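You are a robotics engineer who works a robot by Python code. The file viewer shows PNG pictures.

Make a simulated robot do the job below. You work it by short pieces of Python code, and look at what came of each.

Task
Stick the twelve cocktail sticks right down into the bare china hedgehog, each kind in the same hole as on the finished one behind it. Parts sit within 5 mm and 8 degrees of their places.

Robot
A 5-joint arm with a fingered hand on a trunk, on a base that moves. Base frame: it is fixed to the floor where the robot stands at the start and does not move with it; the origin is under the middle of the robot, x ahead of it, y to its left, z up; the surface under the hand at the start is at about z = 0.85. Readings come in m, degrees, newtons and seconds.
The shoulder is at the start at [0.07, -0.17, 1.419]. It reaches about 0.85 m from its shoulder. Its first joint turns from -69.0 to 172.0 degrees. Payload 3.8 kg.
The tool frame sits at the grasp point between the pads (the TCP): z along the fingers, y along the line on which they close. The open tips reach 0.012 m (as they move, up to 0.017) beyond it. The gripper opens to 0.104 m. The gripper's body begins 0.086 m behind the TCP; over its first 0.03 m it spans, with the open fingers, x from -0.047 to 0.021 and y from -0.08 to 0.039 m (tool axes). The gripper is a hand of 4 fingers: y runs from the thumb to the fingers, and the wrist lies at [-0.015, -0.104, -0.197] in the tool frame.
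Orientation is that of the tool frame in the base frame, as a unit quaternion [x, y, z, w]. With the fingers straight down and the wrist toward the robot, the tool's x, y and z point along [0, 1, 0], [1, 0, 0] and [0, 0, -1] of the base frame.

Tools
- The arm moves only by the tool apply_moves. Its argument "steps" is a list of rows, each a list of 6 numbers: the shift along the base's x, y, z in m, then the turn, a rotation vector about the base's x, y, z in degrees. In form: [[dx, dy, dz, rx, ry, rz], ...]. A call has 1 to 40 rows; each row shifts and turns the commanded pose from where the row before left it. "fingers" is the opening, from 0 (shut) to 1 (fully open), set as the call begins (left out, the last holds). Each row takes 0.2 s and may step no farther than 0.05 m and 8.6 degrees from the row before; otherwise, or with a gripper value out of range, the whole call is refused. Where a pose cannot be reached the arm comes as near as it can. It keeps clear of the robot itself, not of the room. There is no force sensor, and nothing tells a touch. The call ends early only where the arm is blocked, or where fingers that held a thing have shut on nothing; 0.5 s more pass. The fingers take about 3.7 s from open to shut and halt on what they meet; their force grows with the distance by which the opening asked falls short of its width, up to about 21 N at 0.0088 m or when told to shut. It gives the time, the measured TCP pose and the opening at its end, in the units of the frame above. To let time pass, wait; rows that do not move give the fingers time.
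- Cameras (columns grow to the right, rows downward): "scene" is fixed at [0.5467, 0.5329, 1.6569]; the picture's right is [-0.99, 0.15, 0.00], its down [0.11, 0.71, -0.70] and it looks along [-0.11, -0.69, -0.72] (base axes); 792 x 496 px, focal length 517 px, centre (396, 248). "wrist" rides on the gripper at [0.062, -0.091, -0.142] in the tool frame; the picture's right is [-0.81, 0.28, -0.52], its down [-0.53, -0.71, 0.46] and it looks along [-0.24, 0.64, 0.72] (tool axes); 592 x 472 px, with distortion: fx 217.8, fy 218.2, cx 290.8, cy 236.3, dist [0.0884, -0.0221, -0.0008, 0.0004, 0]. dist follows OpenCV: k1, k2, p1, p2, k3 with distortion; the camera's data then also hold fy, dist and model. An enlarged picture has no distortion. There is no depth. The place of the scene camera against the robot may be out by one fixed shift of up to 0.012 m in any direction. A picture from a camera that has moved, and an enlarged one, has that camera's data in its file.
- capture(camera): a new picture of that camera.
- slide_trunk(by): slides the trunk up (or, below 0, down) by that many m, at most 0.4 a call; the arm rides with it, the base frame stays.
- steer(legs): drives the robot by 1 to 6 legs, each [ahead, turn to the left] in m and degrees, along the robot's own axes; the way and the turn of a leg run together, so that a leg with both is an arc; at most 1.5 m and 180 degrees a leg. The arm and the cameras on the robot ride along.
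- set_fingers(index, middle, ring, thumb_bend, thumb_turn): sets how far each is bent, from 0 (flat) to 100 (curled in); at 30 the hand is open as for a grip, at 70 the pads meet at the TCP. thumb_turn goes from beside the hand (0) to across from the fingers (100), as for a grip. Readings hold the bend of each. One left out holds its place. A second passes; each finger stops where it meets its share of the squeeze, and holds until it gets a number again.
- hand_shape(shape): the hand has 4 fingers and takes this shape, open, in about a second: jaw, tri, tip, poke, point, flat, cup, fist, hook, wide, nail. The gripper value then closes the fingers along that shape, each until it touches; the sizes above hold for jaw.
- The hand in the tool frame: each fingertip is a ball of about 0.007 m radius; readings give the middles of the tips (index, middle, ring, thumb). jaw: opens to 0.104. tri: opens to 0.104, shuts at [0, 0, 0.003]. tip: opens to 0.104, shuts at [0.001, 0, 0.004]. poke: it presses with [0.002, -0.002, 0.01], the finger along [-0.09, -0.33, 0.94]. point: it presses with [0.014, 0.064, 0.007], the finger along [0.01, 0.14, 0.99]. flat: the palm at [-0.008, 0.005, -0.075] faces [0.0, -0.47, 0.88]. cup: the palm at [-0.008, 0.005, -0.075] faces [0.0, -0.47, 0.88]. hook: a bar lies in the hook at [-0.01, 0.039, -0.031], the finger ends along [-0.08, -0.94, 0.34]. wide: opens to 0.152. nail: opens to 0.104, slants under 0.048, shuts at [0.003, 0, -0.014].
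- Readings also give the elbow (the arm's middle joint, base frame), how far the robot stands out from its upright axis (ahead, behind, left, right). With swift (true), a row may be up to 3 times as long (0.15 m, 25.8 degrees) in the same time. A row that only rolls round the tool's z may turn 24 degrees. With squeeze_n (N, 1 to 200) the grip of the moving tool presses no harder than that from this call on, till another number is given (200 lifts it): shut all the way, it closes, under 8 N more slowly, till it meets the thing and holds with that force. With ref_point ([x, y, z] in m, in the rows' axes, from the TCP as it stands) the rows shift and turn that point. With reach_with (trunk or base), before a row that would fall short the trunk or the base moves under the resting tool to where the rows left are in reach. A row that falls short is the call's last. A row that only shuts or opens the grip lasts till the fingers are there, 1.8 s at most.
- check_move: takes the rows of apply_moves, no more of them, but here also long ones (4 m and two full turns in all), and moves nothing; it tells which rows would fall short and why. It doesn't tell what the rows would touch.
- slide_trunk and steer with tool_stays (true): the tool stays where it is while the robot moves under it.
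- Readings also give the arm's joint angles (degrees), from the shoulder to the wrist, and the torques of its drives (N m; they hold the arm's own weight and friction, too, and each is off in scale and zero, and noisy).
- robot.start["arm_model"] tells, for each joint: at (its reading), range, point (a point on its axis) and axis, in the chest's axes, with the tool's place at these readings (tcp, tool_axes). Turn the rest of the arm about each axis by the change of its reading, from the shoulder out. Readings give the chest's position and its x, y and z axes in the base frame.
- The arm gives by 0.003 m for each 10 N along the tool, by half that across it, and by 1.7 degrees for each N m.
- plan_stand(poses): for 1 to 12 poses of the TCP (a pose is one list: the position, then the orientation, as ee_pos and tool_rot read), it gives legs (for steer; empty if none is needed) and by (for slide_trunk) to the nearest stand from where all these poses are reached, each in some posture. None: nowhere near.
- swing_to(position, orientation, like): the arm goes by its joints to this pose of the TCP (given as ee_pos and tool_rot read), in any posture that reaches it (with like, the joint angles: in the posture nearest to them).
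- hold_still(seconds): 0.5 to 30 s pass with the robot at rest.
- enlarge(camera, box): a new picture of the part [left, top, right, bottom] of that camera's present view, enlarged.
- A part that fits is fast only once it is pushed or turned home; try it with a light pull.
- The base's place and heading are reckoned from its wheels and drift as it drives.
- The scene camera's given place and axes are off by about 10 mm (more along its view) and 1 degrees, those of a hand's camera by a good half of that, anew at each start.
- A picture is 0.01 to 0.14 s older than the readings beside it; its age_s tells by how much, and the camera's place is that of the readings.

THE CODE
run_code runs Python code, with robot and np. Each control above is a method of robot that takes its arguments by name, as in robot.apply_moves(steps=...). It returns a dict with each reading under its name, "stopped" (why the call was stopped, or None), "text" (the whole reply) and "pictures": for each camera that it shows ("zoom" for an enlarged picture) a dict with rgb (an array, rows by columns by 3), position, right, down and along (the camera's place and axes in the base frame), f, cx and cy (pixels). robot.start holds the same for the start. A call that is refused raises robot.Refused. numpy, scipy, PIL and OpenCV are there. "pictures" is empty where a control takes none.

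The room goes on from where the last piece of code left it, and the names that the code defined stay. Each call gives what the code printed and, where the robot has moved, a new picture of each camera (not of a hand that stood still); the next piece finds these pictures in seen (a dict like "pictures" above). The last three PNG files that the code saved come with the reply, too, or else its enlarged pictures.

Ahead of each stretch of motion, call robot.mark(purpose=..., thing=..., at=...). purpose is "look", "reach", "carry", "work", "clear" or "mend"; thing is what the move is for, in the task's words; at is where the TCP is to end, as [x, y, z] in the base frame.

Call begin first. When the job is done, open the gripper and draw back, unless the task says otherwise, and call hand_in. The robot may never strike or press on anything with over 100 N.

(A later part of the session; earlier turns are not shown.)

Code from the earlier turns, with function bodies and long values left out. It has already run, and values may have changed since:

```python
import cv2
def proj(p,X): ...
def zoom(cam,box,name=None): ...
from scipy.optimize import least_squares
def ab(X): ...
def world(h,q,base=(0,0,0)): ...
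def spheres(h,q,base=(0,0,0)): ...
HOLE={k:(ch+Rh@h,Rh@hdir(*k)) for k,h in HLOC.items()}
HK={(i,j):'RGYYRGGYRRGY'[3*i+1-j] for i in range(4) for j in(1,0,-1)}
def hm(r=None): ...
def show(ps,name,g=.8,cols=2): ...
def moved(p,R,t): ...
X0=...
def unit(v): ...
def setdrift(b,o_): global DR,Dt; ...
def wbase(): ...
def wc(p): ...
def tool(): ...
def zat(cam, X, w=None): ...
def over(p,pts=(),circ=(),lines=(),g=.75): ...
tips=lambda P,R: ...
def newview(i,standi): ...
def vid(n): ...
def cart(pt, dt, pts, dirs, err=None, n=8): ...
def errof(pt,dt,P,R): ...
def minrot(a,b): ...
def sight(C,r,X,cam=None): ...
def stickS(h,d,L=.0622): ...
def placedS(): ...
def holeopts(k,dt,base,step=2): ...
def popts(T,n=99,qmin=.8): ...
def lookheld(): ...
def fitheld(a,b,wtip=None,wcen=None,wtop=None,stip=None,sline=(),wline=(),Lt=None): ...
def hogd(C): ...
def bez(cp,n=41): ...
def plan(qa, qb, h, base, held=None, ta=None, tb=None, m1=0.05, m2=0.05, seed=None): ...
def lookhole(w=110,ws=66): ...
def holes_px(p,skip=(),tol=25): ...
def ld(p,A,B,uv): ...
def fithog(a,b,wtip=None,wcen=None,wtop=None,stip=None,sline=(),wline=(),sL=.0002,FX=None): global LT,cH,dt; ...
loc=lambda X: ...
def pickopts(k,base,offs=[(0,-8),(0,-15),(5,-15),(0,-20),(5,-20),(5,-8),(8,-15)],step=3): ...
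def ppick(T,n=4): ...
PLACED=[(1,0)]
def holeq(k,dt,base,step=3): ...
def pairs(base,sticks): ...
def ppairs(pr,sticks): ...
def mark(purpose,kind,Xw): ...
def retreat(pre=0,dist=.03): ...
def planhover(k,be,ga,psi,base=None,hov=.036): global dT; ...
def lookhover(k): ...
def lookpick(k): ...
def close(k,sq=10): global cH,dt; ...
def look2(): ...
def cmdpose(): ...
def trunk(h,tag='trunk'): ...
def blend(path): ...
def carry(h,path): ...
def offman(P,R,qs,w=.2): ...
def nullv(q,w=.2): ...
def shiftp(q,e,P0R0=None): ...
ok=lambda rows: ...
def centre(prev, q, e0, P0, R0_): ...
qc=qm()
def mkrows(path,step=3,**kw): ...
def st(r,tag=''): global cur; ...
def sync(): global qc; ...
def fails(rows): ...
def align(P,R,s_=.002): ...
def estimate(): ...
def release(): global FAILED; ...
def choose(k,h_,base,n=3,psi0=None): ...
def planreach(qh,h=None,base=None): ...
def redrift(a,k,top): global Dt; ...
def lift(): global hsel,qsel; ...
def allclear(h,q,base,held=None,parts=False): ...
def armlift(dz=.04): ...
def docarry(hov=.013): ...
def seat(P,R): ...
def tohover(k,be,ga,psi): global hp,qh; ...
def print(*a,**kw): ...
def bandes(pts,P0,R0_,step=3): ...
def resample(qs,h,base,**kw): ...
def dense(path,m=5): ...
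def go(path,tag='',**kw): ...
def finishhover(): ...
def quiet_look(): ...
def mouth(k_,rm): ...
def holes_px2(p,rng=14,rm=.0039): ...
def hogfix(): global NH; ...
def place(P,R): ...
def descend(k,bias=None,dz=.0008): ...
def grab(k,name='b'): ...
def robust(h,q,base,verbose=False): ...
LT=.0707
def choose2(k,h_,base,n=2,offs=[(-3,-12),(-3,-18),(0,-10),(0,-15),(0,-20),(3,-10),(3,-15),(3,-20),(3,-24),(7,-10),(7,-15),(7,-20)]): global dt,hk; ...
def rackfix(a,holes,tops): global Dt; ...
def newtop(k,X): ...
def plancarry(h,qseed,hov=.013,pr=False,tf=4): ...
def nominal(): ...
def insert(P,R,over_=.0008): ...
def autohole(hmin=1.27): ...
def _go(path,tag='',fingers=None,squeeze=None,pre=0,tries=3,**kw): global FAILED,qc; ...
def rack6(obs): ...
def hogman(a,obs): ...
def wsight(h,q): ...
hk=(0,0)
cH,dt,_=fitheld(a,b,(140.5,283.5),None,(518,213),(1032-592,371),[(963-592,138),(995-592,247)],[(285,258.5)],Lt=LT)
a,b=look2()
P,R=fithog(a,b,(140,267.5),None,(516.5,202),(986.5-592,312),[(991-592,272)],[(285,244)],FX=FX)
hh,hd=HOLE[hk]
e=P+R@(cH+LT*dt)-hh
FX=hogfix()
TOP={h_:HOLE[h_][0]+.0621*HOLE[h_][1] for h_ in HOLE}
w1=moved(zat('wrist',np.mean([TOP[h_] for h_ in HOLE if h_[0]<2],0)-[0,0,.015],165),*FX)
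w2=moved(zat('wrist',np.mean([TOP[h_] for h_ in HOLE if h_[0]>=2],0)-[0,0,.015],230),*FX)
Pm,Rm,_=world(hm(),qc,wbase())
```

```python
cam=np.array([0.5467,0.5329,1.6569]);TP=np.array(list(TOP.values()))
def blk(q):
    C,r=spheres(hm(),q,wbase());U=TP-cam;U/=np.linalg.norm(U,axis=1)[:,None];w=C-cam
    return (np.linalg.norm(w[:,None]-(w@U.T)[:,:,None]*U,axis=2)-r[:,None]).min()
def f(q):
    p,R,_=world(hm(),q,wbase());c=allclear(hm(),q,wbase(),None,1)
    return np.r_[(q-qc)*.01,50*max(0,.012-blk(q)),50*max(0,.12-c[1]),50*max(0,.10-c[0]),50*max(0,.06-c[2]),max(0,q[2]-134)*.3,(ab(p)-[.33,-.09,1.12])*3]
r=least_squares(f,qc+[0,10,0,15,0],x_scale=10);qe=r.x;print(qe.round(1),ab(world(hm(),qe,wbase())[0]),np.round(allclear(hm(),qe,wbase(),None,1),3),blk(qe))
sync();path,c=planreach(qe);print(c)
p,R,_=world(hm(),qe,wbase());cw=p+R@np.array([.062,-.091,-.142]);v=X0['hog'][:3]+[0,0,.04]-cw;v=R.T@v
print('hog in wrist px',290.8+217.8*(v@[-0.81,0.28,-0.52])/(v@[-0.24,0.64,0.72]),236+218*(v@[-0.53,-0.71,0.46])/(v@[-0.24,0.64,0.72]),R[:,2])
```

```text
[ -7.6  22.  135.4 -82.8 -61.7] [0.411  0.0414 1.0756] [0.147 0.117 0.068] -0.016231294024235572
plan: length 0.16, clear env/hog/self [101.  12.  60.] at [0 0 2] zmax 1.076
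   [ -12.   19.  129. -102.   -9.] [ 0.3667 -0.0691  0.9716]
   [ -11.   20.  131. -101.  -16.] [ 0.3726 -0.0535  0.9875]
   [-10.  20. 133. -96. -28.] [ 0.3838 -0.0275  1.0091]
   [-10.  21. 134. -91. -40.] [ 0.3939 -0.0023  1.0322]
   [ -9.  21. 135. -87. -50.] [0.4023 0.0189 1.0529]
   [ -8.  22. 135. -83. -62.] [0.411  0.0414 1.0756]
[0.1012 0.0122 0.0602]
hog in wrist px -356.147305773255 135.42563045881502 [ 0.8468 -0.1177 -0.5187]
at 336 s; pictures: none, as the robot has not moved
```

```python
def blk(q,h):
    C,r=spheres(h,q,wbase());U=TP-cam;U/=np.linalg.norm(U,axis=1)[:,None];w=C-cam
    return (np.linalg.norm(w[:,None]-(w@U.T)[:,:,None]*U,axis=2)-r[:,None]).min()
def wpx(q,h):
    p,R,_=world(h,q,wbase());v=R.T@(X0['hog'][:3]+[0,0,.04]-p)-np.array([.062,-.091,-.142]);z=max(.02,v@[-0.24,0.64,0.72]);return np.array([v@[-0.81,0.28,-0.52],v@[-0.53,-0.71,0.46]])/z
P0_=world(hm(),qc,wbase())[0];rng=np.random.default_rng(0)
for h in(hm(),1.48):
    def f(q):
        p,R,_=world(h,q,wbase());c=allclear(h,q,wbase(),None,1)
        return np.r_[(q-qc)*.01,100*max(0,.010-blk(q,h)),50*max(0,.10-c[1]),50*max(0,.09-c[0]),50*max(0,.04-c[2]),max(0,q[2]-134)*.3,(p-P0_)*3,3*np.maximum(0,np.abs(wpx(q,h))-.7)]
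    L=sorted([least_squares(f,qc+rng.normal(size=5)*[15,20,10,35,20]+[-15,15,0,20,0],x_scale=10,max_nfev=60) for _ in range(14)],key=lambda r:r.cost)
    for r in L[:7:2]:
        q=r.x;print(round(h,3),round(r.cost,2),q.round(0),ab(world(h,q,wbase())[0]),np.round(allclear(h,q,wbase(),None,1),3),round(blk(q,h),3),wpx(q,h))
```

```text
1.411 0.11 [  -1.   32.  131. -121.   11.] [ 0.4397 -0.0684  1.0591] [0.106 0.1   0.094] 0.01 [-0.7105  0.4699]
1.411 0.19 [   5.   29.  130. -140.   19.] [ 0.4079 -0.0995  1.076 ] [0.132 0.1   0.087] 0.01 [-0.4372  0.2287]
1.411 0.23 [   1.   29.  134. -140.  -38.] [ 0.427  -0.1322  1.0894] [0.136 0.1   0.087] 0.01 [-0.3088 -0.2784]
1.411 1.25 [-14.  36. 136. -99. -23.] [ 0.4552 -0.0661  1.0485] [0.096 0.091 0.104] 0.001 [-1.0197 -0.0777]
1.48 0.09 [ -13.   32.  130. -108.   -3.] [ 0.4352 -0.1027  1.0738] [0.12  0.1   0.093] 0.01 [-0.6724  0.0771]
1.48 0.09 [ -16.   33.  131. -103.   -9.] [ 0.4439 -0.1029  1.072 ] [0.113 0.099 0.097] 0.01 [-0.7243 -0.0232]
1.48 0.09 [ -12.   28.  134. -114.  -20.] [ 0.4114 -0.1156  1.0836] [0.148 0.1   0.083] 0.01 [-0.471  -0.0571]
1.48 0.11 [  -5.   24.  130. -126.   -2.] [ 0.3898 -0.1117  1.089 ] [0.16  0.1   0.074] 0.01 [-0.3751  0.0711]
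at 336 s; pictures: none, as the robot has not moved
```

```python
qe=np.array([-11.,28,131,-115,-9]);print(np.round(allclear(1.478,qe,wbase(),None,1),3),blk(qe,1.478),wpx(qe,1.478))
print([np.round(allclear(h_,qc,wbase(),None,1),3) for h_ in np.linspace(hm(),1.478,5)])
mark('clear','G',world(1.478,qe,wbase())[0])
trunk(1.478,'rise');sync()
path=np.array([qc+(qe-qc)*t for t in np.linspace(0,1,25)]);c=np.array([allclear(hm(),q,wbase(),None,1) for q in path]).min(0);print(c);assert c[1]>.05
go(path,'clear',fingers=1,vmax=.012,wmax=2.5,v0=.6,v1=.4)
s1=zat('scene',HOLE[(1,0)][0]+[0,0,.018],112);show([over(s1,list(TOP.values()))],'a',1.5)
```

```text
[0.138 0.094 0.084] -0.005572408924714801 [-0.4977  0.0186]
[array([0.101, 0.012, 0.06 ]), array([0.118, 0.022, 0.06 ]), array([0.135, 0.034, 0.06 ]), array([0.151, 0.049, 0.06 ]), array([0.165, 0.064, 0.06 ])]
rise t 337.1  open 0.0274 q [-12.6, 19.2, 129.4, -101.7, -9.0] h 1.4778
[0.1384 0.063  0.06  ]
clear (10 rows) t 339.5  open 0.1039 q [-10.7, 28.1, 130.7, -115.0, -9.0] h 1.4778
at 340 s; pictures: scene, wrist, a.png
```

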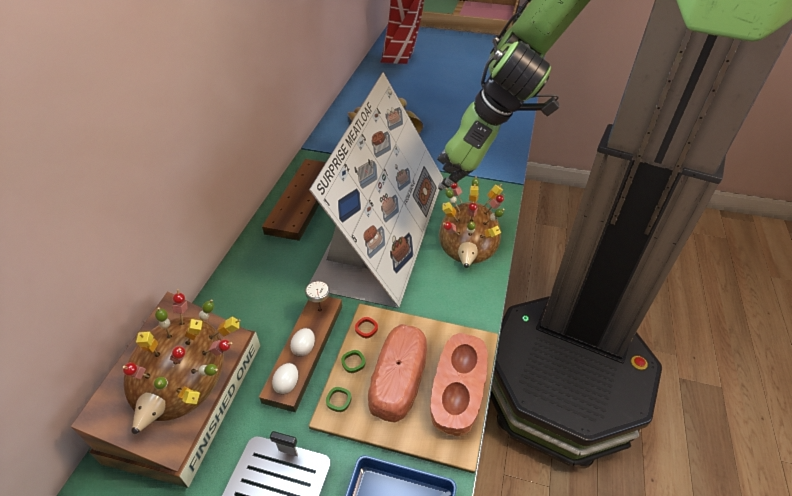

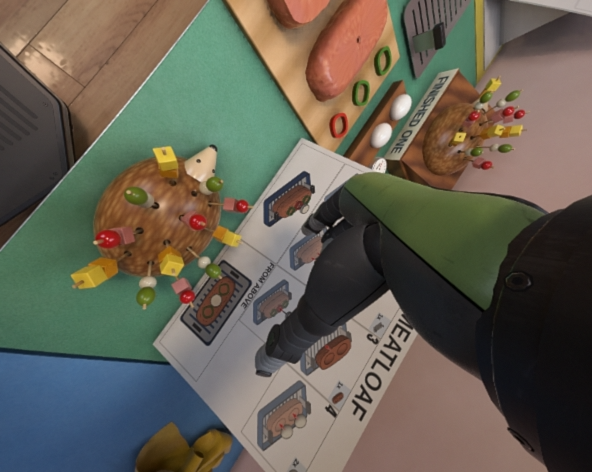

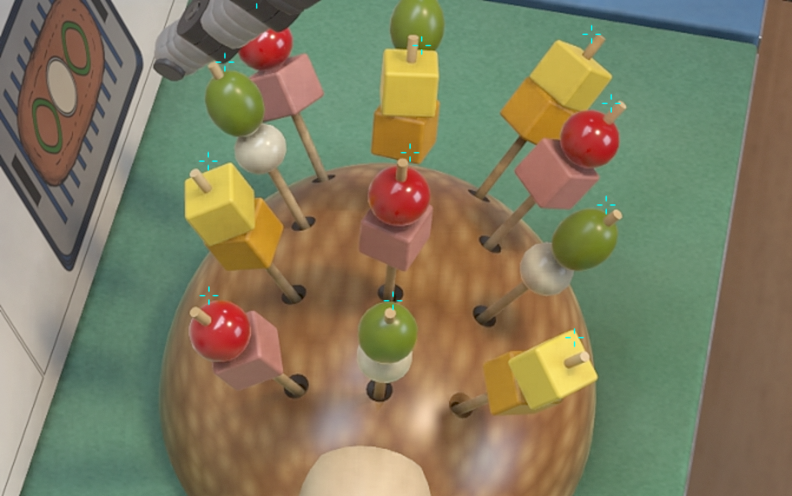

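```python
c_=np.mean(list(TOP.values()),0)-[0,0,.02]
s1=zat('scene',c_,125);w1=zat('wrist',c_,230);f1=zoom('scene',[70,280,300,440])
show([s1],'a');show([w1],'b');show([f1],'c')
print({h_:proj(w1,HOLE[h_][0])[0].round(1).tolist() for h_ in HOLE})
print({h_:proj(w1,TOP[h_])[0].round(1).tolist() for h_ in HOLE})
print({h_:proj(s1,TOP[h_])[0].round(1).tolist() for h_ in HOLE})
```

```text
{(0, 1): [362.0, 150.5], (0, 0): [321.9, 124.1], (0, -1): [268.3, 98.1], (1, 1): [341.9, 211.1], (1, 0): [290.9, 187.4], (1, -1): [224.8, 156.5], (2, 1): [308.2, 267.0], (2, 0): [252.4, 251.0], (2, -1): [185.6, 220.6], (3, 1): [264.5, 312.2], (3, 0): [213.2, 303.3], (3, -1): [157.5, 279.4]}
{(0, 1): [468.0, 162.8], (0, 0): [388.4, 99.0], (0, -1): [251.6, 26.1], (1, 1): [437.6, 257.7], (1, 0): [335.9, 211.1], (1, -1): [168.2, 132.7], (2, 1): [386.6, 343.4], (2, 0): [268.9, 322.4], (2, -1): [95.0, 251.6], (3, 1): [318.1, 414.2], (3, 0): [199.0, 412.8], (3, -1): [46.5, 359.9]}
{(0, 1): [221.1, 344.7], (0, 0): [386.0, 349.2], (0, -1): [548.5, 382.3], (1, 1): [220.5, 224.2], (1, 0): [401.2, 216.6], (1, -1): [576.9, 263.5], (2, 1): [235.4, 135.5], (2, 0): [411.6, 120.6], (2, -1): [581.4, 172.4], (3, 1): [263.9, 79.3], (3, 0): [416.9, 64.8], (3, -1): [563.9, 110.6]}
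at 340 s; pictures: a.png, b.png, c.png
```

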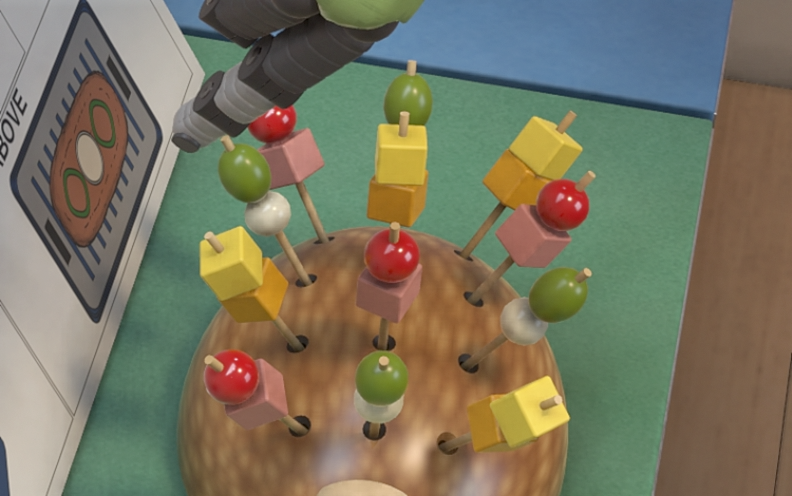

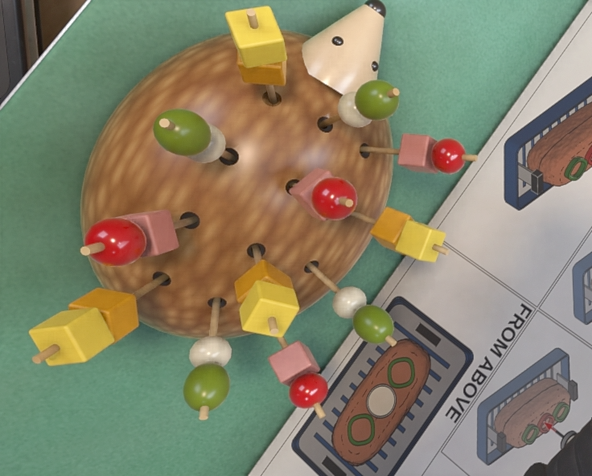

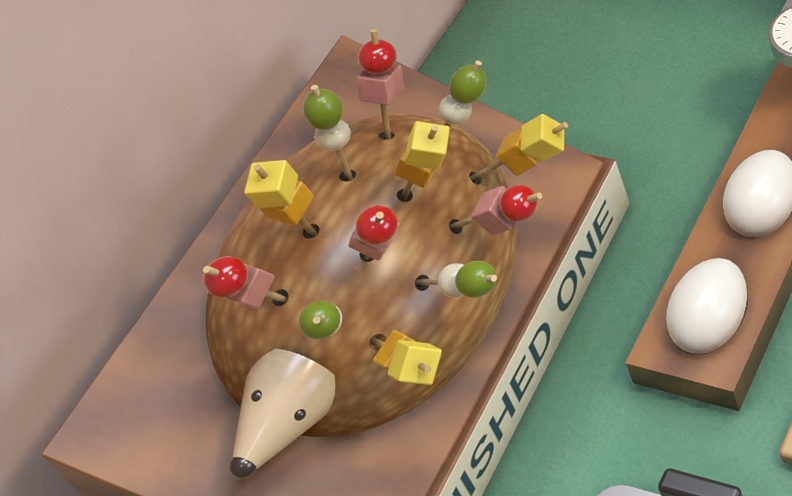

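```python
FX=hogman(w1,{(0,1):(365,151),(0,0):(325,124.5),(0,-1):(272.5,97.5),(1,-1):(229.5,156.5),(2,1):(312,267),(2,0):(256.5,251),(2,-1):(190.5,220.5),(3,0):(217,303),(3,-1):(162,279)})
wm=moved(wc(w1['raw']),*FX)
W={(0,1):(474,159),(0,0):(395.5,92),(0,-1):(252.5,13.5),(1,1):(445,251.5),(1,0):(350,203),(1,-1):(164.5,122.5),(2,1):(393,343),(2,0):(274,329),(2,-1):(87,251),(3,1):(322,414),(3,0):(203,416),(3,-1):(37,360)}
S={(0,1):(210,360),(0,0):(383.5,361),(0,-1):(558,400),(1,1):(209,236),(1,0):(395,226.5),(1,-1):(587,272),(2,1):(224.5,140),(2,0):(404.5,115),(2,-1):(591,175),(3,0):(412,63),(3,-1):(573,114)}
def tri2(obs,x0):
    r=least_squares(lambda X:np.concatenate([proj(p,X)[0]-uv for p,uv in obs]),x0,x_scale=.001);return r.x,np.abs(r.fun).max()
for h_ in HOLE:
    hh,hd=HOLE[h_];obs=[(wm,W[h_])]+([(s1,S[h_])] if h_ in S else [(w2,(1003-592,450))])
    X,e=tri2(obs,TOP[h_]);v=X-hh;ax=v@hd;lat=np.linalg.norm(v-ax*hd)
    print(h_,HK[h_],'stands out %.1f mm'%(np.linalg.norm(v)*1000),'top aside %.1f mm'%(lat*1000),'lean %.1f deg'%np.degrees(np.arctan2(lat,ax+.013)),'res %.1f px'%e)
```

```text
hogman [-1.6 -0.3 -0.1] [ 0.4 -0.5  0.7 -0.2 -0.2  1.1 -0.4  0.1 -0.3 -0.3 -0.1 -0.3 -0.5 -0.   0.3 -0.1 -0.   0.1]
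(0, 1) R stands out 60.6 mm top aside 5.9 mm lean 4.6 deg res 0.0 px
(0, 0) G stands out 61.6 mm top aside 3.9 mm lean 3.0 deg res 0.1 px
(0, -1) Y stands out 61.9 mm top aside 6.0 mm lean 4.6 deg res 1.3 px
(1, 1) Y stands out 60.9 mm top aside 5.2 mm lean 4.0 deg res 1.0 px
(1, 0) R stands out 62.2 mm top aside 4.8 mm lean 3.6 deg res 0.3 px
(1, -1) G stands out 62.5 mm top aside 4.3 mm lean 3.3 deg res 0.2 px
(2, 1) G stands out 61.3 mm top aside 4.6 mm lean 3.6 deg res 0.3 px
(2, 0) Y stands out 61.9 mm top aside 4.0 mm lean 3.1 deg res 0.9 px
(2, -1) R stands out 62.0 mm top aside 4.5 mm lean 3.4 deg res 0.4 px
(3, 1) R stands out 61.8 mm top aside 2.0 mm lean 1.5 deg res 1.4 px
(3, 0) G stands out 61.6 mm top aside 3.9 mm lean 3.0 deg res 0.6 px
(3, -1) Y stands out 62.1 mm top aside 5.8 mm lean 4.5 deg res 0.2 px
at 340 s; pictures: none, as the robot has not moved
```

```python
wf=zoom('wrist',[420,70,545,180]);p0=robot.start['pictures']['scene']['rgb'];p1=robot.capture(camera='scene')['pictures']['scene']['rgb']
d=np.abs(cv2.GaussianBlur(p0,(3,3),0).astype(int)-cv2.GaussianBlur(p1,(3,3),0).astype(int)).clip(0,85).astype(np.uint8)*3
show([wf],'a',1.6);show([p0,d],'b')
print(X0)
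```

```text
{'xS': array([-0.0082, -0.0045,  0.0116,  0.0073, -0.0168, -0.0114]), 'xW': array([ 0.0013, -0.0015, -0.0026, -0.0028, -0.0038,  0.0087]), 'hp': array([[ 0.0172, -0.    ,  0.0287,  0.0165, -0.0057,  0.1252,  0.53  ,  0.1257],
       [ 0.0499, -0.0095,  0.0244,  0.0481, -0.0135,  0.4142,  0.5286,  0.4141]]), 'hog': array([  0.2848,  -0.2825,   0.9098, -17.5436]), 'fin': array([  0.8194,   0.0448,   0.9863, -21.2581, -27.9884,  -0.0174]), 'L': array([0.0621]), 'rack': array([  0.6524,  -0.4517,   0.8747, -21.9281,   0.0503,   0.0442]), ('t', ('F', 0)): array([ 0.7206, -0.357 ,  0.938 ]), ('t', ('N', 0)): array([ 0.6664, -0.3423,  0.9381]), ('t', ('F', 1)): array([ 0.6984, -0.3962,  0.9382]), ('t', ('N', 1)): array([ 0.6559, -0.385 ,  0.9382]), ('t', ('N', 2)): array([ 0.6408, -0.4192,  0.9382]), ('t', ('F', 5)): array([ 0.6309, -0.5659,  0.9377]), ('t', ('F', 4)): array([ 0.6538, -0.5249,  0.9379]), ('t', ('F', 3)): array([ 0.6713, -0.4798,  0.9379]), ('t', ('F', 2)): array([ 0.6863, -0.4446,  0.9383]), ('t', ('N', 5)): array([ 0.5904, -0.5475,  0.938 ]), ('t', ('N', 4)): array([ 0.6019, -0.5016,  0.938 ]), ('t', ('N', 3)): array([ 0.6189, -0.459 ,  0.9381]), ('p', 'cardTR'): array([ 0.443 , -0.5448,  1.1164]), ('p', 'cardBR'): array([ 0.3042, -0.4856,  0.8577]), ('p', 'g1'): array([ 0.432 , -0.5302,  1.09  ]), ('p', 'g2'): array([ 0.3923, -0.513 ,  1.0143]), ('p', 'g3'): array([ 0.47  , -0.4392,  1.0911]), ('p', 'g4'): array([ 0.4312, -0.4213,  1.015 ]), ('p', 'g5'): array([ 0.351 , -0.4953,  0.9377]), ('p', 'g6'): array([ 0.311 , -0.4787,  0.8636]), ('p', 'cN5'): array([ 0.59  , -0.5471,  0.9236]), ('p', 'cN4'): array([ 0.6023, -0.502 ,  0.9238]), ('p', 'cF4'): array([ 0.6531, -0.5245,  0.9238]), ('v', 0): array([ 0.0005,  0.    , -0.0001,  0.0006, -0.0024,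  0.0002]), ('v', 1): array([-0.0006,  0.    ,  0.001 ,  0.0009,  0.0004,  0.0005]), ('v', 2): array([ 0.    ,  0.    , -0.0002, -0.0007, -0.0019, -0.    ]), ('s', 1): array([ 0.0017,  0.002 , -0.1497]), ('v', 3): array([-0.0004, -0.0001, -0.0003,  0.0002, -0.0005,  0.0007]), ('s', 2): array([-0.005 , -0.0028, -0.3588]), ('v', 4): array([ 0.0007,  0.0004, -0.0003, -0.0022,  0.001 , -0.0015]), ('v', 5): array([-0.0003, -0.0003,  0.    ,  0.0006, -0.0003, -0.0009])}
at 340 s; pictures: a.png, b.png
```

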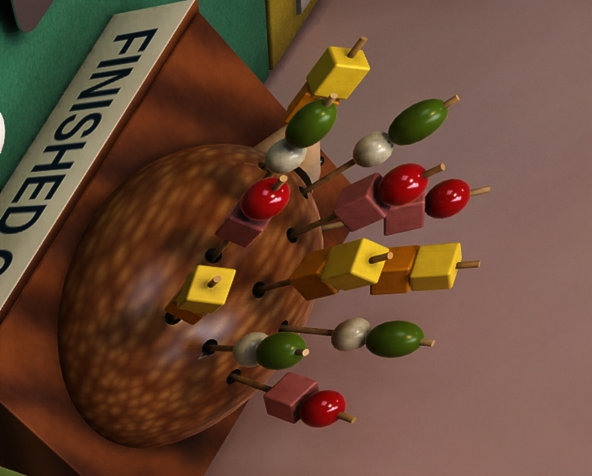

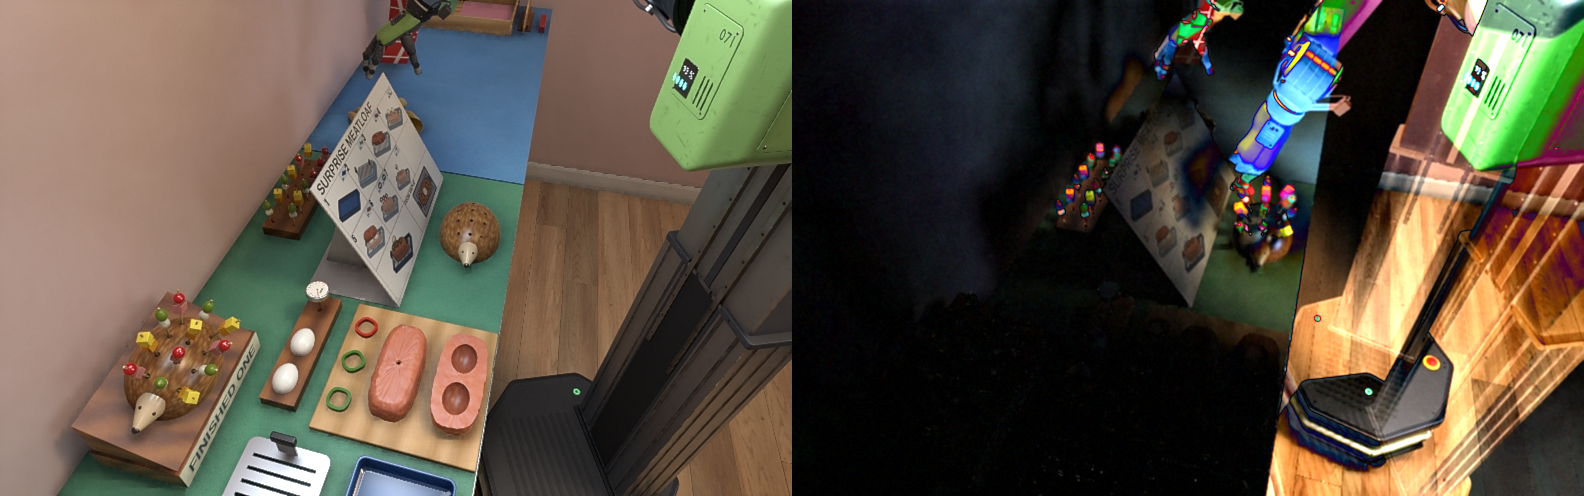

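Request:
hand_in()

```text
Handed in.
```

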